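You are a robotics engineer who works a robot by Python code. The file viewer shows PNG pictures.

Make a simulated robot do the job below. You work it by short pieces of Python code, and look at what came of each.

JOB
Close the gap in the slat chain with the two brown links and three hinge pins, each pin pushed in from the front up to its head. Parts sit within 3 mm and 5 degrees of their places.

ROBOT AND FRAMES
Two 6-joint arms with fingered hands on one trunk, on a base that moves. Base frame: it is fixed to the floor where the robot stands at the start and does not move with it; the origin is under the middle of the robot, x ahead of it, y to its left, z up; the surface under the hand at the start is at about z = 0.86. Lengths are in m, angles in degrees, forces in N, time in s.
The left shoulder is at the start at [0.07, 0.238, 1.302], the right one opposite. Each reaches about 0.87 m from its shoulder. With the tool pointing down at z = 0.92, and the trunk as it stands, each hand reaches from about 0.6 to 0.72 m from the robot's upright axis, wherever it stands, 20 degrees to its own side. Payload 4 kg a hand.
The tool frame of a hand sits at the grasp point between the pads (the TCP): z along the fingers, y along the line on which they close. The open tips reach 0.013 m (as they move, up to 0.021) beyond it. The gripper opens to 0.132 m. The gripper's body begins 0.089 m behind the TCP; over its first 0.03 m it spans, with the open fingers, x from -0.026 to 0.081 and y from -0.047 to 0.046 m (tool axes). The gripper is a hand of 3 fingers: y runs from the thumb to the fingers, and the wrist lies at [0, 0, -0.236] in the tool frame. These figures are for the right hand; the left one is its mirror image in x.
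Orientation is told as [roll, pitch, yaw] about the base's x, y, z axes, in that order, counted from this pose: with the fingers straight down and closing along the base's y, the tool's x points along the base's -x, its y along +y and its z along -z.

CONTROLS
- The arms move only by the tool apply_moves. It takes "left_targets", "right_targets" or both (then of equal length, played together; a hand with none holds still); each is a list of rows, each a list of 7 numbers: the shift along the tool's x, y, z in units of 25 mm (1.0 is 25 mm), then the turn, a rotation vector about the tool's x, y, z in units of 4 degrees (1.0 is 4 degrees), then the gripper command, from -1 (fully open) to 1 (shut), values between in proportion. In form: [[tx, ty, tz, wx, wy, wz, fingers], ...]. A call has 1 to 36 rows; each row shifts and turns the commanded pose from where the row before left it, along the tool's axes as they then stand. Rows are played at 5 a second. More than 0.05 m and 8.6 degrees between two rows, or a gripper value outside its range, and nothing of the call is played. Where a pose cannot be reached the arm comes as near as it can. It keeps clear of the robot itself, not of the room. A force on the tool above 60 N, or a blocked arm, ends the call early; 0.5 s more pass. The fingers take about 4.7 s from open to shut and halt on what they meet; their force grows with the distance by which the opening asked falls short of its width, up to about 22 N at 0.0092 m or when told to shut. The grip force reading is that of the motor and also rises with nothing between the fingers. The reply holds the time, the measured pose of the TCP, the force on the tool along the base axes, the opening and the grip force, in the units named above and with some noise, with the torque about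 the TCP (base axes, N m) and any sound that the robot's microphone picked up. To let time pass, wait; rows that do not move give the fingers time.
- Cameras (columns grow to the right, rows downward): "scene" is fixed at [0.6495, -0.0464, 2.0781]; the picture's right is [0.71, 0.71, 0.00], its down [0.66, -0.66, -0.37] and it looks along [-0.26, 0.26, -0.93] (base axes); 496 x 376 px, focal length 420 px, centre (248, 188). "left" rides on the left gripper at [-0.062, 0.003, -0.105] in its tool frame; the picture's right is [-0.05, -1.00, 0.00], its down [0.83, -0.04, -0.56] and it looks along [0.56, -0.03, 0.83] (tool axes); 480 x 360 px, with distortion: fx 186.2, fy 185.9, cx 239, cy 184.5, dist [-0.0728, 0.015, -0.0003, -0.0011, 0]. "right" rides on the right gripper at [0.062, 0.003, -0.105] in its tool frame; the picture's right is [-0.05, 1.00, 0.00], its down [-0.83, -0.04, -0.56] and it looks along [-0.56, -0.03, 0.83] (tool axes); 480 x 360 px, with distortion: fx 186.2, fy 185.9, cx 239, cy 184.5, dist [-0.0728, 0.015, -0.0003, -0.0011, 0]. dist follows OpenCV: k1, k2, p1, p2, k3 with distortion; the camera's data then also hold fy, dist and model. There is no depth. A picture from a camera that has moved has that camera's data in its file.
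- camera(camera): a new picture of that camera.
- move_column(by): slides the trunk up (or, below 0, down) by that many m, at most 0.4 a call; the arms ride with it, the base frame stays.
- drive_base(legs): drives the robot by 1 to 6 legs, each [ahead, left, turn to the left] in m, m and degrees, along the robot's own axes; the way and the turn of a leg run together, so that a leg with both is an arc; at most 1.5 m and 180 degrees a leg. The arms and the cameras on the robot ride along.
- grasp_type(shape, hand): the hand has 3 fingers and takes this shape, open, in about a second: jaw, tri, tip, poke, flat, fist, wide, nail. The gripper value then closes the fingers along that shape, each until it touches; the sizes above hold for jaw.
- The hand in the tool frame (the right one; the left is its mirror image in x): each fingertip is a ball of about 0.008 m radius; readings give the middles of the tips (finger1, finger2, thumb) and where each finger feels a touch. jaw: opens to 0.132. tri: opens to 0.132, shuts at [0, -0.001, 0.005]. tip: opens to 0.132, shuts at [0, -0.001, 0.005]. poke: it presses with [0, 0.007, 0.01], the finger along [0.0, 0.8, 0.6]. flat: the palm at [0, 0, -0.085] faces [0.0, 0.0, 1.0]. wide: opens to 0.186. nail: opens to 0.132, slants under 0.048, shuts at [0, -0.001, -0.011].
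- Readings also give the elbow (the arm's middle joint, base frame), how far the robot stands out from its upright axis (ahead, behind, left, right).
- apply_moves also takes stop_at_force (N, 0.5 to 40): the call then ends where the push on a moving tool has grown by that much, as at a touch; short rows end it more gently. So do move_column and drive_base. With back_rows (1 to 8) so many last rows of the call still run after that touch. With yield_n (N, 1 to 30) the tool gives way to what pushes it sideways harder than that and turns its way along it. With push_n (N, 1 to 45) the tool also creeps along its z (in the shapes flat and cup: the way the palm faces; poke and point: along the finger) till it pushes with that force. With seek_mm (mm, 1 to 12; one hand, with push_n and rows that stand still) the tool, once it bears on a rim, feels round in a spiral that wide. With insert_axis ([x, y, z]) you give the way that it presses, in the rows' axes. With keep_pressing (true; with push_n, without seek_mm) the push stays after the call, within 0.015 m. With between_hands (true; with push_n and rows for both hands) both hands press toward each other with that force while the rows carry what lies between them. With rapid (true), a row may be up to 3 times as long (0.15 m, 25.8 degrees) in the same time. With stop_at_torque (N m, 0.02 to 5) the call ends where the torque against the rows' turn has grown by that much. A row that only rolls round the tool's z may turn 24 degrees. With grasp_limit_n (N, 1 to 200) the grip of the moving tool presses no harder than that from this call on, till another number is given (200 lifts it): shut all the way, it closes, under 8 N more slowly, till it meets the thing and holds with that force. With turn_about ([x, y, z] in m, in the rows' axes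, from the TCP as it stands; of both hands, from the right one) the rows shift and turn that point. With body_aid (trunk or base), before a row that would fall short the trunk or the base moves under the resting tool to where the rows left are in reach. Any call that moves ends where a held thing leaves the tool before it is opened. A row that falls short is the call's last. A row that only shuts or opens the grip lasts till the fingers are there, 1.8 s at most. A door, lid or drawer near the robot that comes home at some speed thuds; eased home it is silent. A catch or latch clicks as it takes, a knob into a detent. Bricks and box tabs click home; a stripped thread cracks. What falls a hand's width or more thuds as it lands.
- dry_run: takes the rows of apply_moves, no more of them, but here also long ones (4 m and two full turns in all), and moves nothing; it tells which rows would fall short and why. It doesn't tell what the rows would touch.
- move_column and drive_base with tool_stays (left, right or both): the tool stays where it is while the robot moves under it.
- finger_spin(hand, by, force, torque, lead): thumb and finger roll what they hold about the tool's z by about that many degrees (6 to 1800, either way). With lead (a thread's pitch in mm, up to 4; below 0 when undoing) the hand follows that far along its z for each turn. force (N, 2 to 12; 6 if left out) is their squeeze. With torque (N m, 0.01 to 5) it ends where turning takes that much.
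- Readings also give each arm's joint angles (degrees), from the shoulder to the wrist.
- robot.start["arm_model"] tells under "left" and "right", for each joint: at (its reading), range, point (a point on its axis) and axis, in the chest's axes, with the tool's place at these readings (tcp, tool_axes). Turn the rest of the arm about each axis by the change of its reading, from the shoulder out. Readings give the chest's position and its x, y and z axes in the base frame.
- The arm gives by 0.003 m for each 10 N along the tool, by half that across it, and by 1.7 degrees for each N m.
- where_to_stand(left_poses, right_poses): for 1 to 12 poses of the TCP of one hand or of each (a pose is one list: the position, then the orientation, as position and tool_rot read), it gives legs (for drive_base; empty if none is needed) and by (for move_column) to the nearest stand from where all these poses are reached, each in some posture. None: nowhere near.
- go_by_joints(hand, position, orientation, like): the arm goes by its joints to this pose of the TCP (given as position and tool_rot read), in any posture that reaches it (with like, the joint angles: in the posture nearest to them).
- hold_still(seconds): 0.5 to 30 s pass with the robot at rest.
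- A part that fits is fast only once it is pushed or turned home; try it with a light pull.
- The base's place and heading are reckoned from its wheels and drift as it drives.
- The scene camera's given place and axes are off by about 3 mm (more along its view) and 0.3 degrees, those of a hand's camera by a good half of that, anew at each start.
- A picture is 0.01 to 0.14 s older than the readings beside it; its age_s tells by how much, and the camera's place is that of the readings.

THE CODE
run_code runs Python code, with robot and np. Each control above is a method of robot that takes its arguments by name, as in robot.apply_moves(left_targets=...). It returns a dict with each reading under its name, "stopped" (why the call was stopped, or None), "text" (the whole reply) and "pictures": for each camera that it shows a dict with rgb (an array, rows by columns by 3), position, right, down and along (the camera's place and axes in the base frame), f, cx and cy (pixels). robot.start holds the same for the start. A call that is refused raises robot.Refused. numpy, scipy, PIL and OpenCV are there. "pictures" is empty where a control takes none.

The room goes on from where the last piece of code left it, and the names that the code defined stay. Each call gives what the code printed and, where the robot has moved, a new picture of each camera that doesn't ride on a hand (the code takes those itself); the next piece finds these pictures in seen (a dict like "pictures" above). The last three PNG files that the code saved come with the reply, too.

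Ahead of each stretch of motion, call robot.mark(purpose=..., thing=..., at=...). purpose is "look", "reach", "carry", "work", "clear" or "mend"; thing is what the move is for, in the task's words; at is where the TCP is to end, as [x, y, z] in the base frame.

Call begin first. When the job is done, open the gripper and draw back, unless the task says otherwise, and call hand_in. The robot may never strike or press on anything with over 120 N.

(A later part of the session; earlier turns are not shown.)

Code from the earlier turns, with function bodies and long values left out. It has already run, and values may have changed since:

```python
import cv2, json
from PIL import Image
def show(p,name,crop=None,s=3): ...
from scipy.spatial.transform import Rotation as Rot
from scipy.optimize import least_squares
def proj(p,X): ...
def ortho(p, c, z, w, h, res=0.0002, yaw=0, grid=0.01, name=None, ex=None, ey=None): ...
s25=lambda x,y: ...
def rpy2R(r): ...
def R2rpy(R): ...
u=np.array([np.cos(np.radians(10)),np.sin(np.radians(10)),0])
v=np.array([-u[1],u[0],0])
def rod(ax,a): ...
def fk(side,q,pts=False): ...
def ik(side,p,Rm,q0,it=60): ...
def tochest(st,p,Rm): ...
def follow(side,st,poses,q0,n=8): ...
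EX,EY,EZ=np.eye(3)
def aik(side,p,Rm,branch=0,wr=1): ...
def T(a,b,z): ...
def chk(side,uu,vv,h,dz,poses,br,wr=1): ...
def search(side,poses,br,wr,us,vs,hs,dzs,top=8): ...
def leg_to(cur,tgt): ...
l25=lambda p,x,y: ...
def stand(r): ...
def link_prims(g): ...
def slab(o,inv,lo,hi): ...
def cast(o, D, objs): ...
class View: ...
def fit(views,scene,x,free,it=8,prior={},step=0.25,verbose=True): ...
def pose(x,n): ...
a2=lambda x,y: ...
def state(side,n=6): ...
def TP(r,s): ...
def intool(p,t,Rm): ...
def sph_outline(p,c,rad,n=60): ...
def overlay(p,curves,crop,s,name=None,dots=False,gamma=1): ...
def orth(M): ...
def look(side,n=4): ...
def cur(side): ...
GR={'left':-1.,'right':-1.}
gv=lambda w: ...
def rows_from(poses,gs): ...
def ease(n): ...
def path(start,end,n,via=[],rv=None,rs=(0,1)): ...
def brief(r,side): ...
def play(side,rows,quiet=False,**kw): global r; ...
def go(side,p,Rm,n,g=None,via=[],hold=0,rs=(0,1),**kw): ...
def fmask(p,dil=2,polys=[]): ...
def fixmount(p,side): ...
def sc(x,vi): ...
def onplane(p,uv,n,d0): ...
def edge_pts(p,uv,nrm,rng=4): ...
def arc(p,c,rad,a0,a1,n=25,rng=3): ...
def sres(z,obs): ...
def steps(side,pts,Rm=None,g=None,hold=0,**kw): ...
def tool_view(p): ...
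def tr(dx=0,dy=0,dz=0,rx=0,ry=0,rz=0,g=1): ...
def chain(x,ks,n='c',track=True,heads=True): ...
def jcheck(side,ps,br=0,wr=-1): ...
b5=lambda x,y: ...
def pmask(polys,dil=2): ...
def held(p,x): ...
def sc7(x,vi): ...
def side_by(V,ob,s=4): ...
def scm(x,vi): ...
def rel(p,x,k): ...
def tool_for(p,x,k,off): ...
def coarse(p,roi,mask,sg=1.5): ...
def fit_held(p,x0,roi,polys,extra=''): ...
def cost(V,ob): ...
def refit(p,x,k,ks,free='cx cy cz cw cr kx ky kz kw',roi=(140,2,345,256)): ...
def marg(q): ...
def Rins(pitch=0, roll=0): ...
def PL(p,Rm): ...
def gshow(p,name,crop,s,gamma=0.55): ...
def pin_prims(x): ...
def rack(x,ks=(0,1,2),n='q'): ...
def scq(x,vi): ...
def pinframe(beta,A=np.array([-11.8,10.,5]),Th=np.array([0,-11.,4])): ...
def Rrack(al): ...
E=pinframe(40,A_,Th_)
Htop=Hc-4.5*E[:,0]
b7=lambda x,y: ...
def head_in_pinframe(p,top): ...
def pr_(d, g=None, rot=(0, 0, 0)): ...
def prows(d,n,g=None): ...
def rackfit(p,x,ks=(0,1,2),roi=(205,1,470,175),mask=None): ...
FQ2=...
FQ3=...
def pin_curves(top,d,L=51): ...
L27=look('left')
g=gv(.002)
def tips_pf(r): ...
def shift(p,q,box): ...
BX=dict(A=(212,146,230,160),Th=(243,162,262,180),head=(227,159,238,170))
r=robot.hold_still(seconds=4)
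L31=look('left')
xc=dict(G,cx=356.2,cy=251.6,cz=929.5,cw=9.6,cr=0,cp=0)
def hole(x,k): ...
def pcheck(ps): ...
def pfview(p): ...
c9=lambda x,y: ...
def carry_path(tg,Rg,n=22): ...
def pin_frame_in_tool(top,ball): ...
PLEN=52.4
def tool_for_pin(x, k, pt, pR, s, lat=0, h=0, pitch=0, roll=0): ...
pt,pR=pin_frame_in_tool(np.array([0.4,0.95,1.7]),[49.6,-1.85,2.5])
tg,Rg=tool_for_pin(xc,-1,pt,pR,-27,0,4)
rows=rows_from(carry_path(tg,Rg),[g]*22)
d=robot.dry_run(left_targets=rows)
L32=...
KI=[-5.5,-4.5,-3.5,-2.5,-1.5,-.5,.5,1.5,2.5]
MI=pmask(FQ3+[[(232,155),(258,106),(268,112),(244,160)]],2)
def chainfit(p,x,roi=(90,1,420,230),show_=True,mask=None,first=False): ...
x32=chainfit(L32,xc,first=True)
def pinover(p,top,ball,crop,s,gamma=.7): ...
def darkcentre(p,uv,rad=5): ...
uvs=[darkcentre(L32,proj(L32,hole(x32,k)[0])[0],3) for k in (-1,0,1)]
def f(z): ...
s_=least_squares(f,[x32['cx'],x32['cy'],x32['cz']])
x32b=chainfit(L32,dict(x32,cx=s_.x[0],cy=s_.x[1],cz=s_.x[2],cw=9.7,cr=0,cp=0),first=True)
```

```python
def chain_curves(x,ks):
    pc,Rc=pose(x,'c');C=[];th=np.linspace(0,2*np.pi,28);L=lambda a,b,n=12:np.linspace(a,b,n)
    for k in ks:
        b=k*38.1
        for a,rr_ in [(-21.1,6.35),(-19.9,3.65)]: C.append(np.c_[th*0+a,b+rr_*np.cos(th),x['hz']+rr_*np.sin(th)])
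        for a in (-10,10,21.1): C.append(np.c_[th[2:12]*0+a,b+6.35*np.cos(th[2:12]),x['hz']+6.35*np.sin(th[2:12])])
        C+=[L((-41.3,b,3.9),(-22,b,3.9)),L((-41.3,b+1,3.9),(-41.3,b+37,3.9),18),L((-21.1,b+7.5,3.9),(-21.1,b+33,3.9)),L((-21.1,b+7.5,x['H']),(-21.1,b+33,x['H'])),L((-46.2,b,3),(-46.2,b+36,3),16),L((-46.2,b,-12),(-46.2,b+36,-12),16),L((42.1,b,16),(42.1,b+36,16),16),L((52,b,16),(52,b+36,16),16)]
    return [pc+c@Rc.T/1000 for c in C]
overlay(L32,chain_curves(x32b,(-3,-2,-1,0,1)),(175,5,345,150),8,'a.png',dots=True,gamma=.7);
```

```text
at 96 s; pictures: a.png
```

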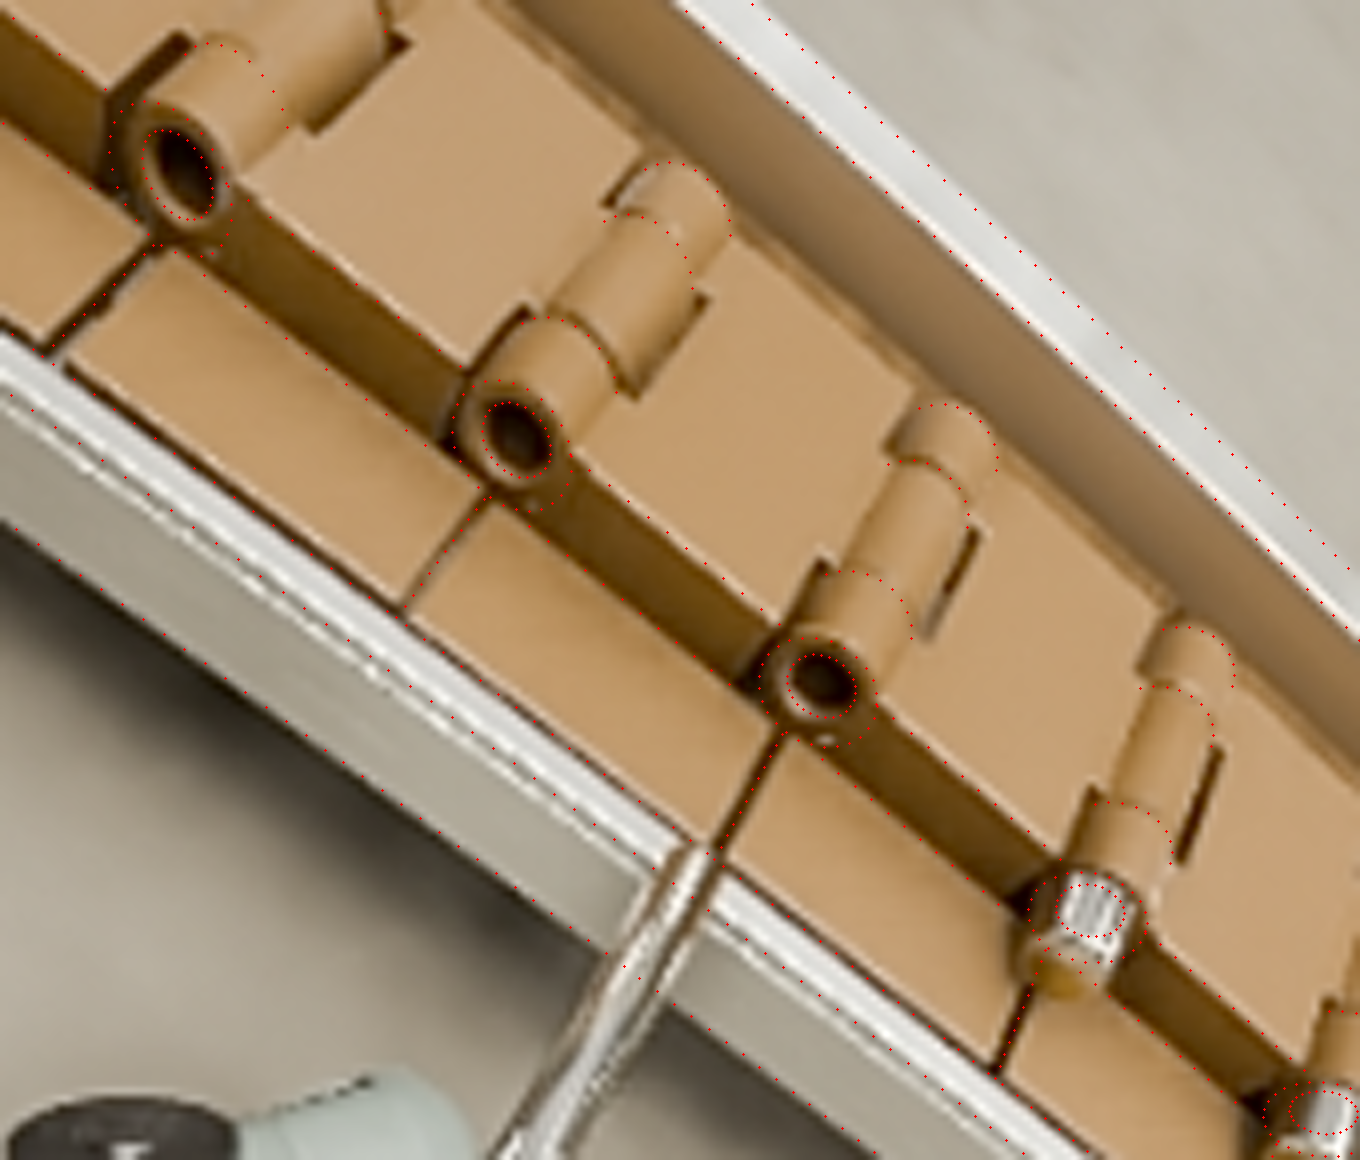

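```python
def pinrel(p,x,k,pt,pR):
    hp,Rc=hole(x,k);top=p['t']+p['R']@pt;d=p['R']@pR[:,0]
    print('tip',Rc.T@(top+d*PLEN/1000-hp)*1000,'headtop',Rc.T@(top-hp)*1000,'rpy',Rot.from_matrix(Rc.T@p['R']@pR).as_euler('xyz',degrees=True))
    print('  tips',[np.round(Rc.T@(p['t']+p['R']@np.array(a)-hp)*1000,1) for a in r['left_fingertips']],'F',np.round(Rc.T@np.array(r.get('left_mean force',r['left_ft_force'])),1))
PLEN=51.8
pt,pR=pin_frame_in_tool(np.array([0.4,0.95,1.7]),[49.1,-1.7,2.0])
pinrel(L32,x32b,-1,pt,pR)
tg,Rg=tool_for_pin(x32b,-1,pt,pR,-5,0,0.4,pitch=0.8)
go('left',tg,Rg,5);tips_pf(r)
L33=look('left',6);x33=chainfit(L33,x32b,show_=False);pinrel(L33,x33,-1,pt,pR)
overlay(L33,chain_curves(x33,(-2,-1,0)),(215,70,315,175),10,'a.png',dots=True,gamma=.7);
Image.fromarray(np.vstack([np.hstack([pinover(p,[0.4,0.95,1.7],[49.1,-1.7,2.0],c,22) for p in (L32,L33)]) for c in [(248,96,276,126),(222,150,250,174)]])).save('b.png')
```

```text
tip [-25.5435   2.5343   0.9596] headtop [-77.3424   2.6322   1.2872] rpy [-0.334   0.3624 -0.1082]
  tips [array([-73.4,  14.7,   1.8]), array([-85.6,  -5.3, -10.9]), array([-73.6,  -8.9,   2. ])] F [-0.8  1.1 -0.4]
time_s: 97.0
left_position: [0.2836, 0.1943, 0.9401]
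left_tool_rot: [-27.8, -42.3, 54.5]
left_ft_force: [0.4, 0.8, -0.6]
left_moment: [0.02, -0.01, 0.02]
left_gripper_width: 0.0001
left_gripper_force: 6.8
left_shape: tip
left_fingertips: [[-0.0125, 0.011, 0.0055], [0.0129, 0.0033, 0.003], [-0.0002, -0.009, 0.0034]]
left_touch: [[-0.0072, 0.0065, 0.0046], -, [-0.0031, -0.003, 0.0048]]
left_joint angles: [-38.9, 18.2, 0.0, 122.4, -33.8, -63.9, -165.8]
left_elbow: [-0.1128, 0.3593, 1.1654]
left joints allow a turn about the tool's z of: [0.0, -330.0]
chest position: [-0.2281, 0.0278, 1.4208]
left_fingertips [array([ 0.4, 12.8,  2.3]), array([-12.6,  -6.5, -10.6]), array([ -1. , -10.7,   2.4])]
left_touch [array([-1.6,  6.2,  0.9]), None, array([-0.4, -4. ,  1.3])]
it 9 rms 10.42 last 0.03 cx=352.53(0.01) cy=249.37(0.01) cz=931.82(0.01) cw=10.02(0.01) cr=0.20(0.01) cp=-0.09(0.01)
tip [-2.7642  0.8819 -0.8548] headtop [-54.5611   0.934   -0.29  ] rpy [ 0.0267  0.6248 -0.0576]
  tips [array([-50.7,  13. ,   0.2]), array([-62.9,  -7. , -12.5]), array([-50.8, -10.6,   0.3])] F [ 0.5  0.7 -0.6]
at 97 s; pictures: scene, a.png, b.png
```

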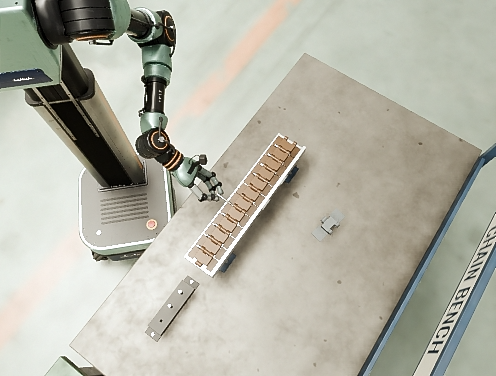

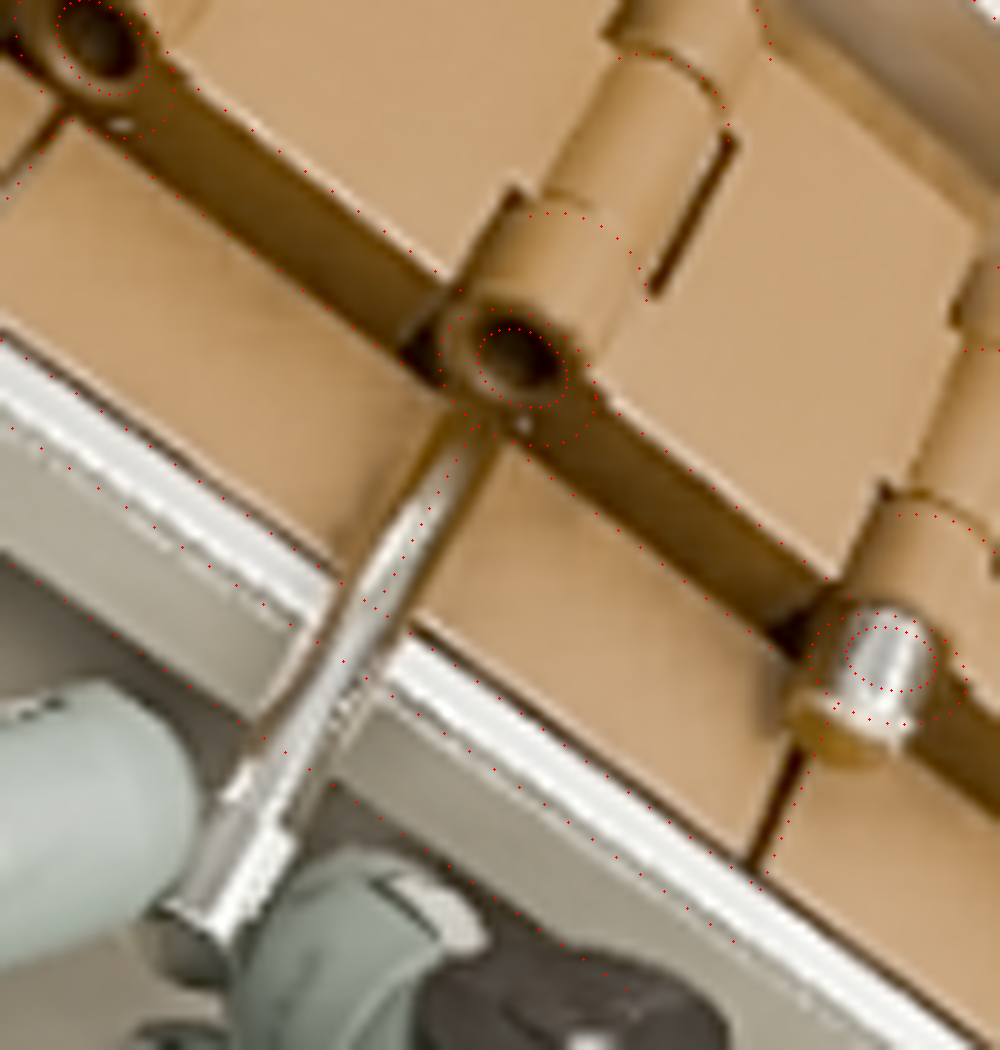

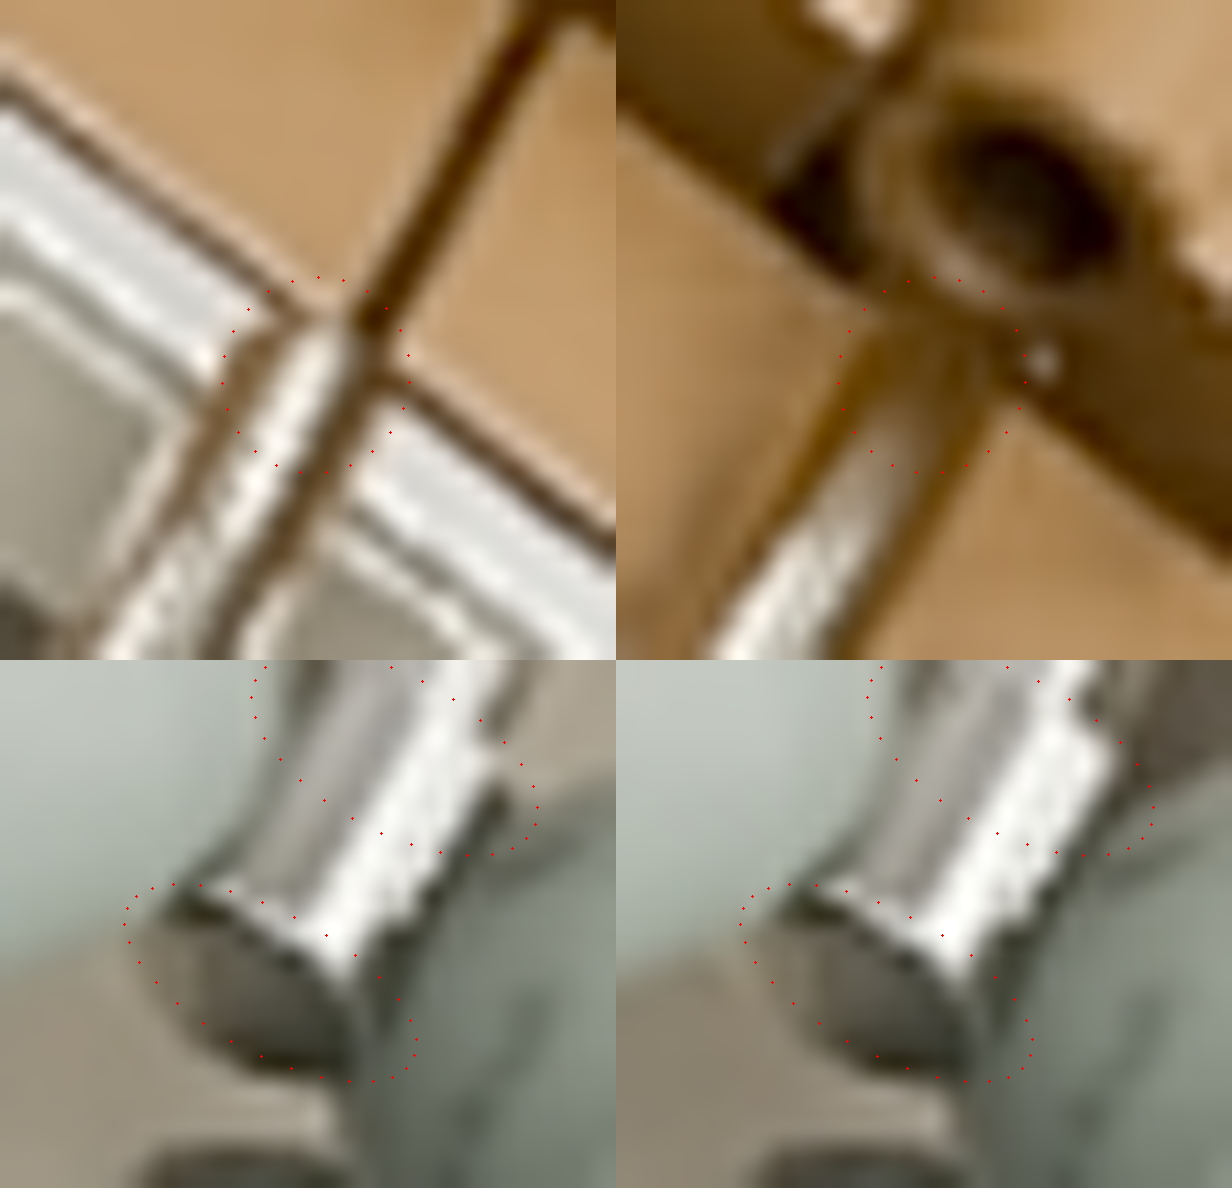

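```python
def chain_mask(p,x,mask):
    pc,Rc=pose(x,'c');o=[pc+Rc@np.array(a)/1000 for a in [(-50,b,-12) for b in np.linspace(-220,130,20)]+[(56,b,17) for b in np.linspace(130,-220,20)]]
    o=[a for a in o if (a-p['position'])@p['along']/np.linalg.norm(a-p['position'])>0.4]
    return mask&~pmask([proj(p,o)],4)
def depth_scan(p,x,zs,roi=(90,1,420,230)):
    V=View(p,roi,chain_mask(p,x,MI),ss=5,hp=3);s=lambda x,vi:chain(x,KI);d=hole(x,-1)[0]-p['position'];d/=d[2];out=[]
    for z in zs:
        dz=z-x['cz'];y=dict(x,cx=x['cx']+d[0]*dz,cy=x['cy']+d[1]*dz,cz=z,cr=0,cp=0)
        y=fit([V],s,y,'cx cy cw'.split(),it=7,verbose=False);c=cost(V,s(y,0));out.append((c,y));print(z,round(y['cx'],2),round(y['cy'],2),round(y['cw'],2),c)
    return min(out,key=lambda a:a[0])[1],V
y33,V33=depth_scan(L33,dict(x33,cx=x33['cx']+.8),[928,929,930,931,932])
y32,V32=depth_scan(L32,dict(x32b,cx=x32b['cx']+.5),[928,929,930,931])
pinrel(L33,y33,-1,pt,pR)
overlay(L33,chain_curves(y33,(-3,-2,-1,0,1)),(155,15,335,175),7,'a.png',dots=True,gamma=.7);
```

```text
928 357.0 249.44 9.95 0.18766
929 356.16 249.5 9.9 0.170537
930 355.16 249.84 9.8 0.15290354
931 353.81 249.98 9.74 0.15200852
932 352.83 249.41 9.6 0.1687826
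928 355.24 247.71 9.94 0.17611054
929 354.15 247.79 9.93 0.15779379
930 352.87 247.85 9.92 0.14568919
931 351.26 247.92 9.89 0.15977226
tip [-3.9668  0.3426 -0.1999] headtop [-55.7641   0.1408   0.2866] rpy [0.2248 0.538  0.2233]
  tips [array([-51.9,  12.2,   0.9]), array([-64. ,  -7.8, -11.9]), array([-52. , -11.3,   0.9])] F [ 0.5  0.7 -0.6]
at 97 s; pictures: a.png
```

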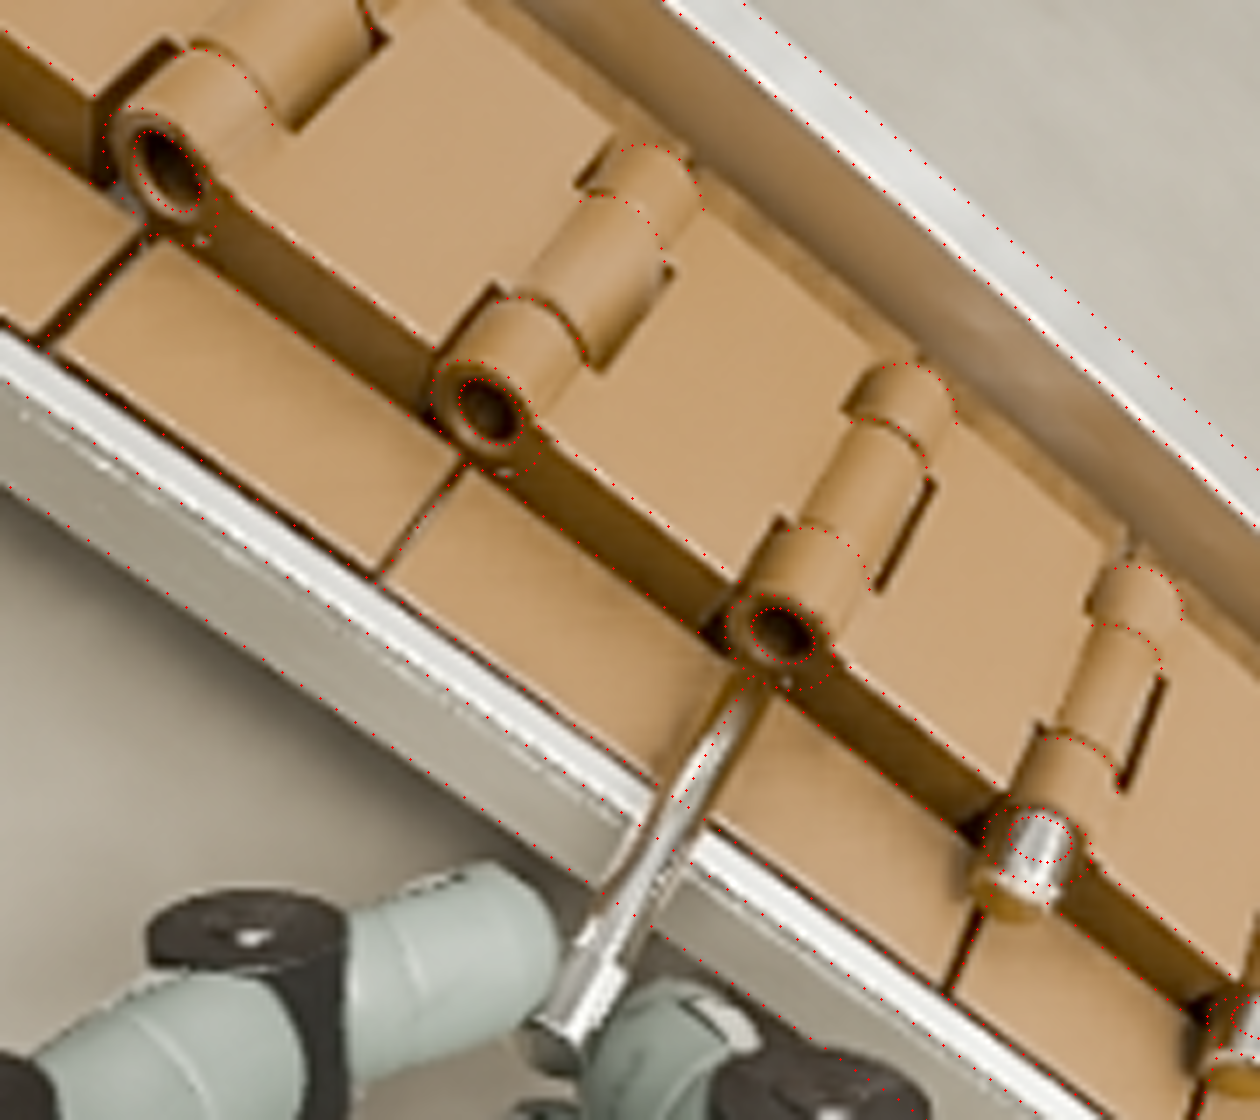

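```python
def crow(R_,Rc,d,g=None):
    # a row given in chain axes (mm)
    return tr(*(R_.T@Rc@np.array(d,float)),g=GR['left'] if g is None else g)
def cmove(ds,g=None,**kw):
    R_=cur('left')[1];Rc=rod(EZ,np.radians(9.85));return play('left',[crow(R_,Rc,d,g) for d in ds],**kw)
def chainfit(p,x,roi=(90,1,420,230)):
    V=View(p,roi,chain_mask(p,x,MI),ss=5,hp=3);s=lambda x,vi:chain(x,KI);x=dict(x,cr=0,cp=0)
    d=hole(x,0)[0]-p['position'];d/=np.linalg.norm(d);a=np.cross(d,v);a/=np.linalg.norm(a)
    for dv,rg in [(a,2.5),(v,2.5),(a,1),(d,2.5),(a,.6),(v,.8)]:
        ds=np.linspace(-rg,rg,11);mk=lambda t:dict(x,cx=x['cx']+dv[0]*t,cy=x['cy']+dv[1]*t,cz=x['cz']+dv[2]*t)
        x=mk(ds[np.argmin([cost(V,s(mk(t),0)) for t in ds])])
    return fit([V],s,x,'cx cy cz cw cr'.split(),it=8)
t_=L33['t']+0.03*u
robot.mark(purpose='work',thing='first hinge pin',at=[float(a) for a in t_])
cmove([[2,-.2,0],[2,-.1,0],[2,0,0],[2,0,0],[2,0,.1],[2,0,.1],[2,0,.1],[2,0,.1],[2,0,.1]],stop_at_force=2.5);tips_pf(r)
L34=look('left',6);x34=chainfit(L34,dict(y33,cx=353.6,cy=249,cz=930.3));pinrel(L34,x34,-1,pt,pR)
overlay(L34,chain_curves(x34,(-2,-1,0)),(200,70,315,190),9,'a.png',dots=True,gamma=.7);
```

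```text
time_s: 99.0
left_position: [0.2997, 0.1959, 0.942]
left_tool_rot: [-27.8, -42.3, 54.5]
left_ft_force: [1.0, 0.7, -0.5]
left_moment: [0.0, 0.01, 0.02]
left_gripper_width: 0.0001
left_gripper_force: 6.4
left_shape: tip
left_fingertips: [[-0.0125, 0.011, 0.0055], [0.0129, 0.0033, 0.003], [-0.0002, -0.009, 0.0034]]
left_touch: [[-0.0082, 0.0064, 0.0047], -, [-0.0032, -0.0024, 0.0053]]
left_joint angles: [-37.0, 21.8, 0.0, 121.1, -30.9, -65.0, -164.9]
left_elbow: [-0.088, 0.3656, 1.1685]
left joints allow a turn about the tool's z of: [0.0, -330.0]
chest position: [-0.228, 0.0278, 1.4208]
left_fingertips [array([ 0.4, 12.8,  2.3]), array([-12.6,  -6.5, -10.6]), array([ -1. , -10.7,   2.4])]
left_touch [array([-0.9,  6.6,  1.5]), None, array([-0.2, -3.4,  0.9])]
it 7 rms 7.60 last 0.02 cx=354.82(0.01) cy=248.64(0.01) cz=929.33(0.01) cw=9.84(0.01) cr=0.06(0.01)
tip [12.9799  0.45    1.3633] headtop [-38.8184   0.3432   1.7722] rpy [0.168  0.4522 0.1181]
  tips [array([-35. ,  12.4,   2.4]), array([-47.1,  -7.6, -10.5]), array([-35. , -11.2,   2.4])] F [ 1.1  0.5 -0.5]
at 99 s; pictures: scene, a.png
```

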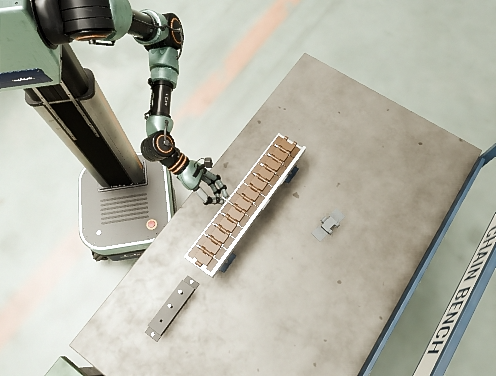

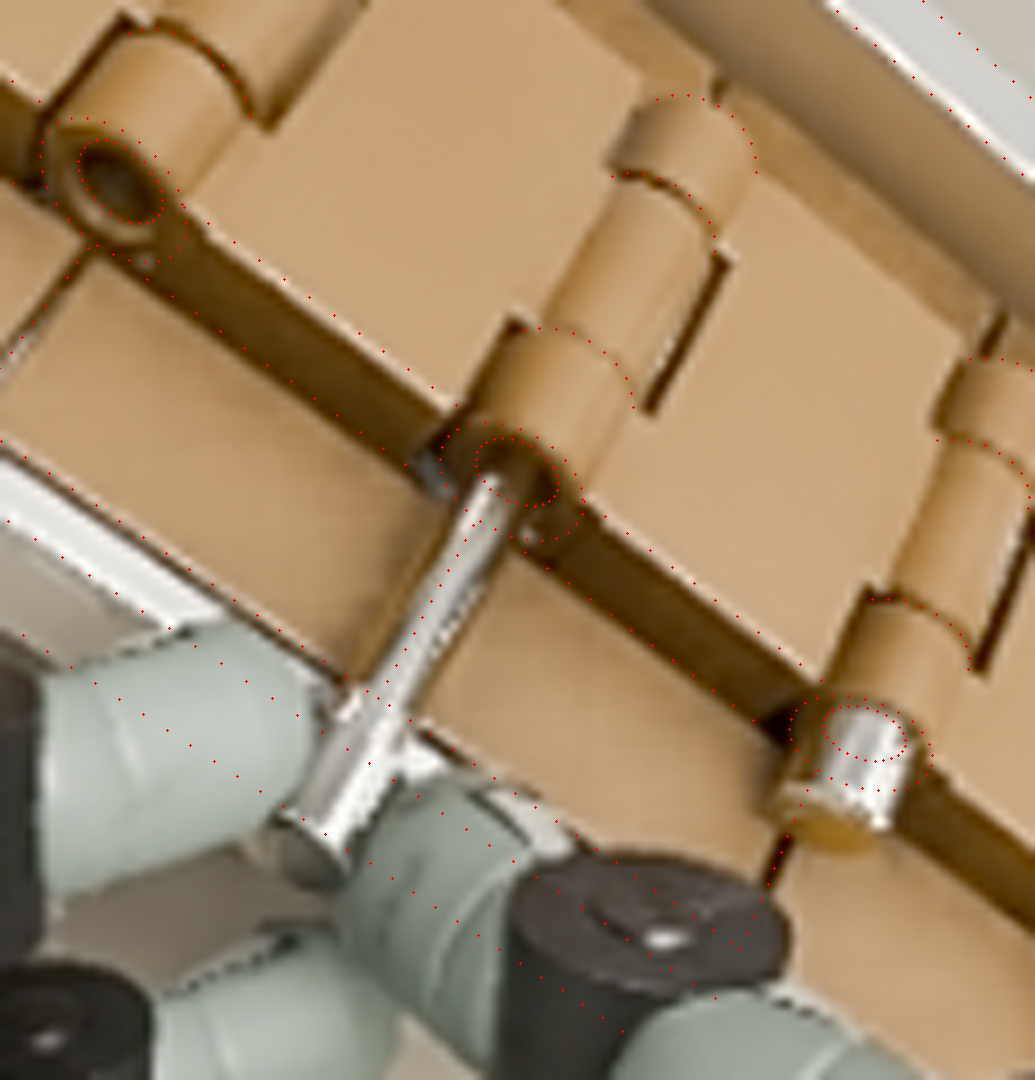

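```python
cmove([[2,-.1,0],[2,-.1,-.1],[2,0,-.1],[2,0,0],[2,0,0],[1.5,0,0],[1.2,0,0]],stop_at_force=2.5);tips_pf(r)
L35=look('left',6);x35=chainfit(L35,x34);pinrel(L35,x35,-1,pt,pR)
overlay(L35,[],(150,40,340,200),7,'a.png',dots=True,gamma=.7);
```

```text
time_s: 100.1
left_position: [0.3029, 0.1966, 0.9418]
left_tool_rot: [-27.8, -42.3, 54.5]
left_ft_force: [-0.5, 0.5, 0.9]
left_moment: [-0.01, -0.01, 0.02]
left_gripper_width: 0.0001
left_gripper_force: 6.9
left_shape: tip
left_fingertips: [[-0.0125, 0.011, 0.0055], [0.0129, 0.0033, 0.003], [-0.0002, -0.009, 0.0034]]
left_touch: [[-0.0081, 0.006, 0.0044], -, [-0.0021, -0.0027, 0.0068]]
left_joint angles: [-36.6, 22.1, 0.0, 120.8, -30.5, -65.1, -164.9]
left_elbow: [-0.0885, 0.3675, 1.1643]
left joints allow a turn about the tool's z of: [0.0, -330.0]
chest position: [-0.2282, 0.0278, 1.4208]
stopped in row 3 (left hand): the force on the tool changed by as much as was asked; the commanded pose now lies on the row's line, as far along as the tool got
left_fingertips [array([ 0.4, 12.8,  2.3]), array([-12.6,  -6.5, -10.6]), array([ -1. , -10.7,   2.4])]
left_touch [array([-1.1,  6.2,  1.8]), None, array([ 0.5, -4.2, -0.7])]
it 2 rms 7.43 last 0.02 cx=354.77(0.01) cy=249.07(0.01) cz=929.33(0.01) cw=9.76(0.01) cr=0.08(0.01)
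tip [15.3604 -0.2492  1.2498] headtop [-36.4378  -0.3698   1.6673] rpy [0.1685 0.4618 0.1334]
  tips [array([-32.6,  11.7,   2.2]), array([-44.7,  -8.3, -10.6]), array([-32.6, -11.9,   2.3])] F [-0.4  0.6  0.9]
at 100 s; pictures: scene, a.png
```

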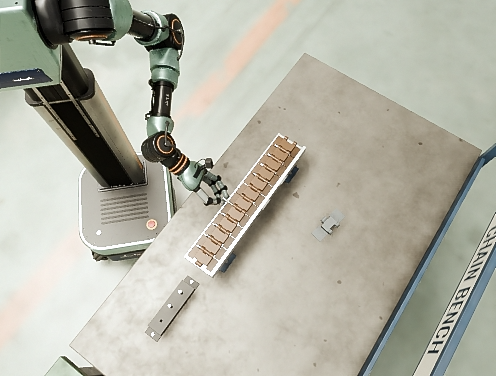

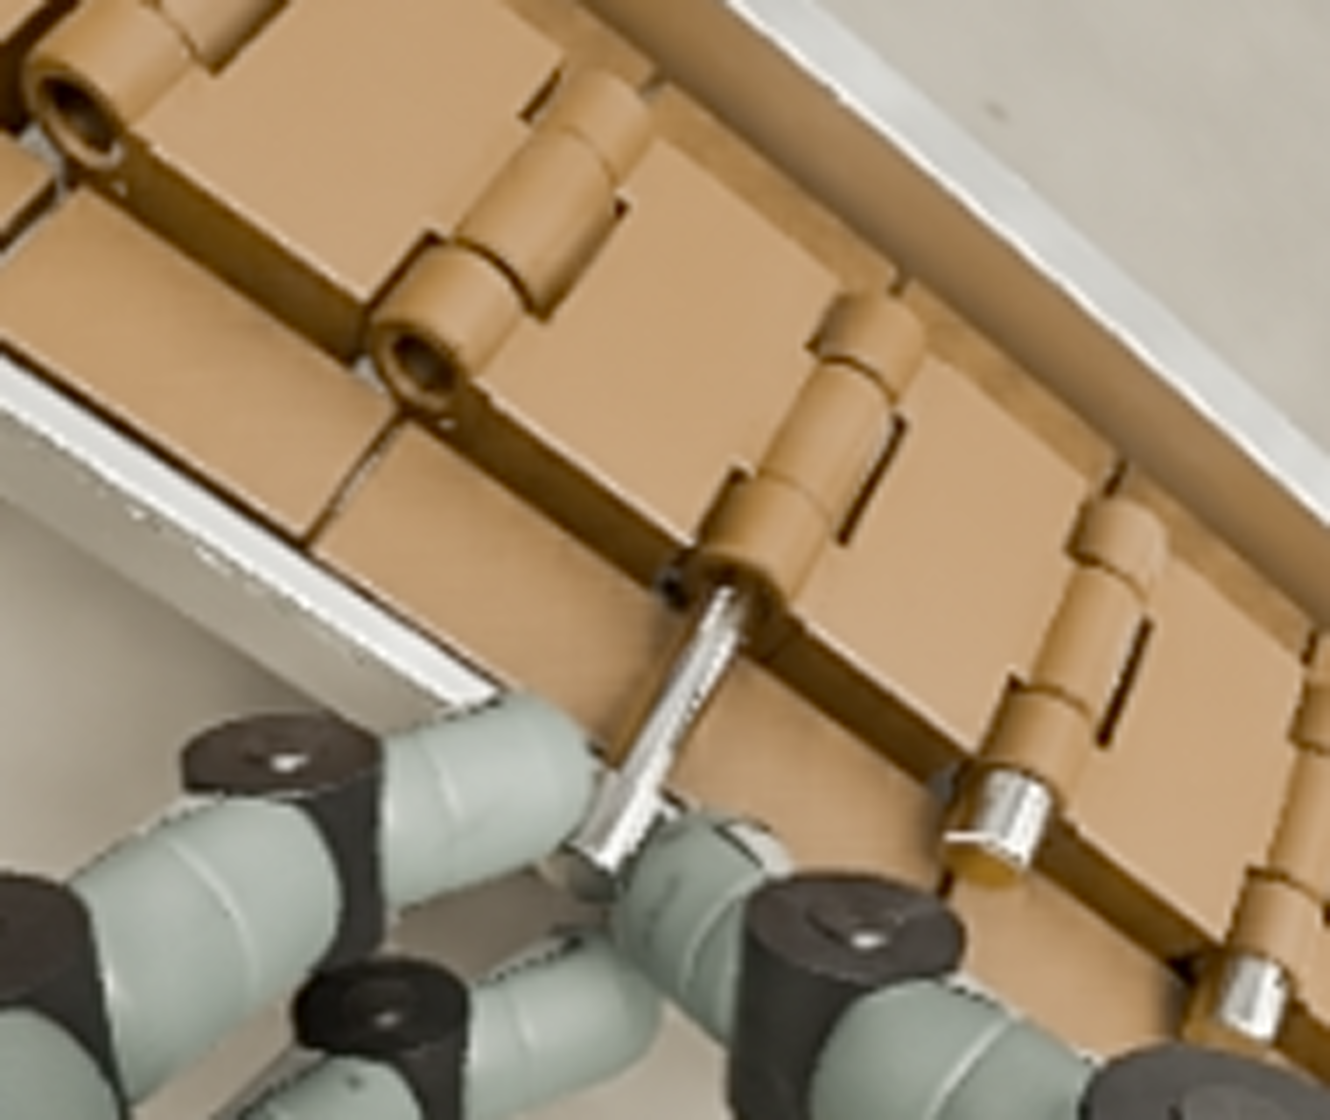

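```python
t_,R_=cur('left');Rc=rod(EZ,np.radians(9.85))
Bt=np.array([0.012,0.015,0.005])
for k in (-1,0,1):
  for pit,rol in [(0,0),(-12,0),(-12,8),(-12,-8),(-8,0)]:
    Rg=Rc@rod(EX,np.radians(rol))@rod(EY,np.radians(pit))@Rc.T@R_
    print(k,pit,rol,[np.round(aik('left',*tochest(stand(r),hole(x35,k)[0]+Rc@[s,0,0]-Rg@Bt,Rg),0,-1)) for s in (-0.05,-0.018)])
pl=tool_view(L33)
nails=lambda c,y,z:np.array([np.array(c)+[a,y,z] for a in (-3.5,3.5)])/1000
A=overlay(pl,[nails((-11.8,10.5,5),-.9,10.2),nails((11.8,3,4.5),-1.8,10.1),nails((0,-8.6,4),-1.6,11.1)],(195,130,275,200),10,dots=True,gamma=1.2)
pl=tool_view(L27)
B=overlay(pl,[nails((-11.8,15,5),.3,10.2),nails((11.8,15,5),.3,10.2),nails((0,-16,4),-2.6,10.9)],(195,130,275,200),10,dots=True,gamma=.6)
Image.fromarray(np.hstack([A,B])).save('a.png')
```

```text
-1 0 0 [array([ -37.,   23.,    0.,  124.,  -30.,  -68., -166.]), array([ -33.,   28.,    0.,  120.,  -25.,  -68., -165.])]
-1 -12 0 [array([ -39.,   13.,    0.,  119.,  -52.,  -57., -158.]), array([ -35.,   18.,    0.,  116.,  -47.,  -58., -157.])]
-1 -12 8 [array([ -36.,    8.,    0.,  117.,  -56.,  -59., -166.]), array([ -32.,   14.,    0.,  114.,  -51.,  -61., -166.])]
-1 -12 -8 [array([ -41.,   17.,    0.,  120.,  -50.,  -54., -148.]), array([ -38.,   23.,    0.,  117.,  -45.,  -56., -147.])]
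-1 -8 0 [array([ -38.,   16.,    0.,  121.,  -45.,  -60., -162.]), array([ -34.,   21.,    0.,  118.,  -39.,  -62., -161.])]
0 0 0 [array([ -44.,   34.,    0.,  125.,  -27.,  -67., -155.]), array([ -40.,   39.,    0.,  121.,  -22.,  -67., -153.])]
0 -12 0 [array([ -44.,   21.,    0.,  120.,  -50.,  -58., -149.]), array([ -41.,   27.,    0.,  117.,  -45.,  -60., -149.])]
0 -12 8 [array([ -41.,   17.,    0.,  118.,  -53.,  -60., -159.]), array([ -38.,   22.,    0.,  116.,  -48.,  -62., -159.])]
0 -12 -8 [array([ -47.,   26.,    0.,  120.,  -49.,  -56., -138.]), array([ -44.,   32.,    0.,  118.,  -44.,  -57., -137.])]
0 -8 0 [array([ -44.,   25.,    0.,  122.,  -42.,  -61., -152.]), array([ -41.,   31.,    0.,  119.,  -37.,  -62., -151.])]
1 0 0 [array([ -52.,   46.,    0.,  125.,  -25.,  -67., -141.]), array([ -49.,   51.,    0.,  122.,  -20.,  -66., -139.])]
1 -12 0 [array([ -50.,   30.,    0.,  120.,  -49.,  -60., -140.]), array([ -47.,   36.,    0.,  117.,  -43.,  -61., -139.])]
1 -12 8 [array([ -47.,   25.,    0.,  119.,  -50.,  -62., -151.]), array([ -44.,   31.,    0.,  116.,  -45.,  -63., -150.])]
1 -12 -8 [array([ -54.,   35.,    0.,  120.,  -49.,  -57., -127.]), array([ -51.,   41.,    0.,  117.,  -43.,  -58., -126.])]
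1 -8 0 [array([ -51.,   35.,    0.,  122.,  -41.,  -62., -141.]), array([ -48.,   40.,    0.,  119.,  -35.,  -63., -140.])]
at 100 s; pictures: a.png
```

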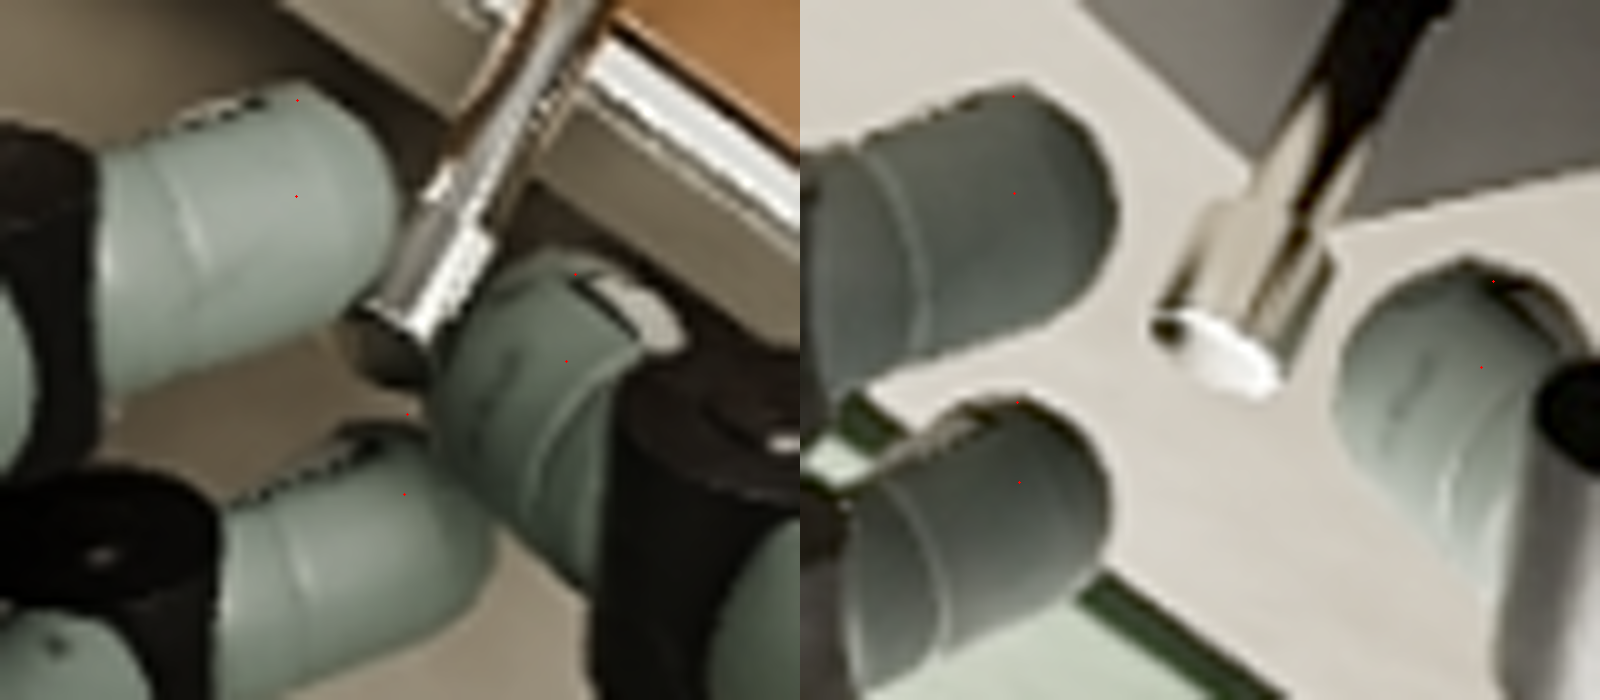

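```python
g=gv(.014)
cmove([[0,0,0]],g=g,quiet=True)
Lr=look('left');
Rg=Rc@rod(EY,np.radians(-12))@Rc.T@R_
def tool_for_B(x,k,s,lat,h,Rg): 
    hp,Rc=hole(x,k);return hp+Rc@np.array([s,lat,h])/1000-Rg@Bt
def Brel(p,x,k):
    hp,Rc=hole(x,k);print('B',np.round(Rc.T@(p['t']+p['R']@Bt-hp)*1000,1),'F',np.round(Rc.T@np.array(r.get('left_mean force',r['left_ft_force'])),1),
      'touch',[None if (a is None or isinstance(a,str)) else np.round(Rc.T@(p['t']+p['R']@np.array(a)-hp)*1000,1) for a in r.get('left_touch',[])])
go('left',tool_for_B(x35,-1,-51,-1.5,-1.5,Rg),Rg,5)
L36=look('left',6);MI=pmask(FQ2+[[(228,175),(258,120),(272,126),(248,180)]],2);x36=chainfit(L36,x35);Brel(L36,x36,-1)
def pin_in(x,k,depth,tilt):
    hp,Rc=hole(x,k);d=Rc@[np.cos(np.radians(tilt)),0,np.sin(np.radians(tilt))];return pin_curves(hp-[0,0,0.0005*(tilt>0)]-d*(PLEN-depth)/1000,d)[:2]
Image.fromarray(np.hstack([overlay(Lr,pin_in(x35,-1,15.4,5),(200,100,290,210),8,dots=True,gamma=.7),overlay(L36,pin_in(x36,-1,15.4,5),(200,110,290,220),8,dots=True,gamma=.7)])).save('a.png');show(L36,'b.png',s=2.5)
```

```text
time_s: 103.5
left_position: [0.2952, 0.192, 0.9568]
left_tool_rot: [-40.3, -50.1, 63.7]
left_ft_force: [0.1, 0.9, 1.0]
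left_moment: [-0.01, -0.02, 0.0]
left_gripper_width: 0.0137
left_gripper_force: 0.0
left_shape: tip
left_fingertips: [[-0.013, 0.0146, 0.0048], [0.0124, 0.014, 0.0047], [0.0003, -0.0161, 0.0037]]
left_joint angles: [-38.9, 12.3, 0.0, 118.9, -52.0, -56.7, -158.3]
left_elbow: [-0.1349, 0.3356, 1.1549]
left joints allow a turn about the tool's z of: [10.0, -330.0]
chest position: [-0.2283, 0.0277, 1.4208]
it 3 rms 7.45 last 0.01 cx=353.96(0.01) cy=248.20(0.01) cz=930.62(0.01) cw=9.84(0.01) cr=0.19(0.01)
B [-51.6  -1.4  -0.8] F [0.3 0.9 1. ] touch []
at 104 s; pictures: scene, a.png, b.png
```

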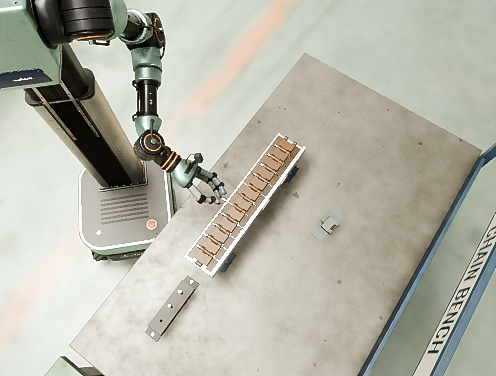

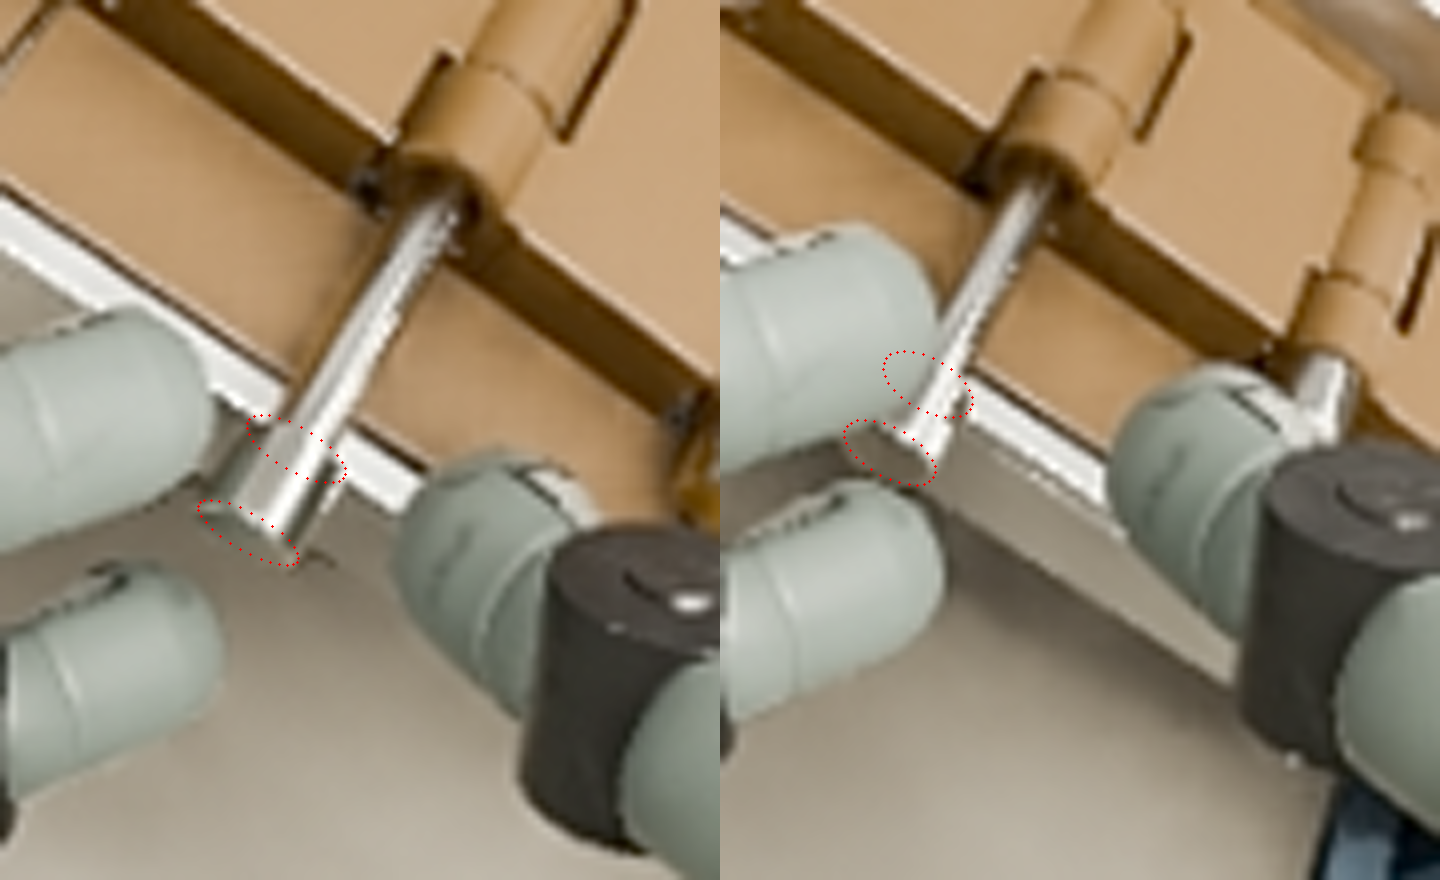

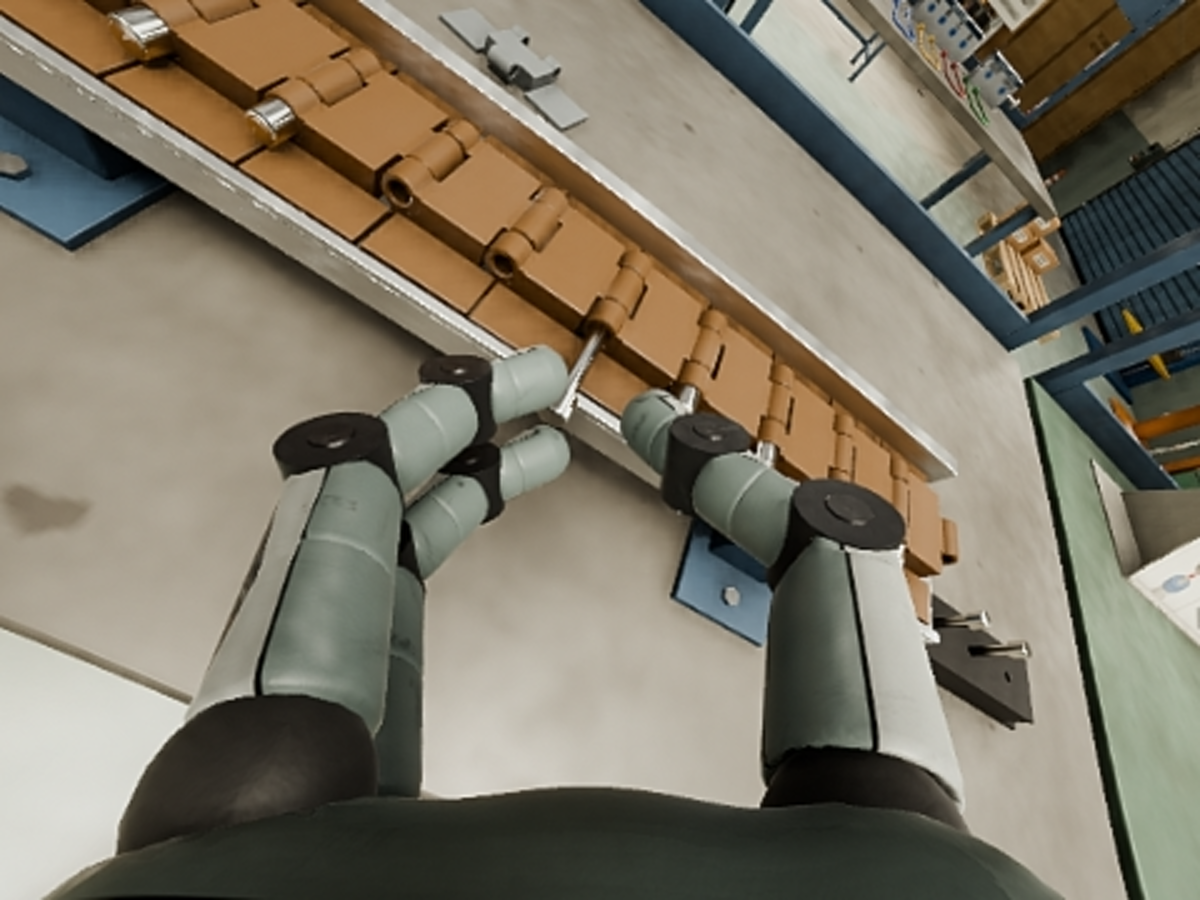

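```python
cmove([[2.5,0,-.6],[2.2,0,-.5],[2,0,.5],[1.8,0,.9],[1.8,0,1],[1.8,0,1],[1.8,0,.9],[1.8,0,.5],[1.5,0,.2]],stop_at_force=4)
L37=look('left',6);x37=chainfit(L37,x36);Brel(L37,x37,-1)
overlay(L37,pin_in(x37,-1,27.7,2),(190,100,300,210),9,'a.png',dots=True,gamma=.7);
```

```text
time_s: 105.1
left_position: [0.3028, 0.1933, 0.955]
left_tool_rot: [-40.2, -50.0, 63.5]
left_ft_force: [0.5, -0.7, 0.0]
left_moment: [0.0, 0.0, -0.02]
left_gripper_width: 0.0139
left_gripper_force: 0.2
left_shape: tip
left_fingertips: [[-0.013, 0.0146, 0.0048], [0.0125, 0.0152, 0.005], [0.0003, -0.0161, 0.0037]]
left_joint angles: [-38.0, 13.6, 0.0, 118.1, -50.9, -57.1, -158.1]
left_elbow: [-0.1257, 0.3407, 1.1575]
left joints allow a turn about the tool's z of: [10.0, -330.0]
chest position: [-0.2283, 0.0277, 1.4208]
stopped in row 5 (left hand): the force on the tool changed by as much as was asked; the commanded pose now lies on the row's line, as far along as the tool got
it 6 rms 7.10 last 0.02 cx=354.49(0.01) cy=249.95(0.01) cz=929.70(0.01) cw=9.89(0.01) cr=0.18(0.01)
B [-44.9  -0.9  -2.3] F [ 0.4 -0.8  0. ] touch []
at 105 s; pictures: scene, a.png
```

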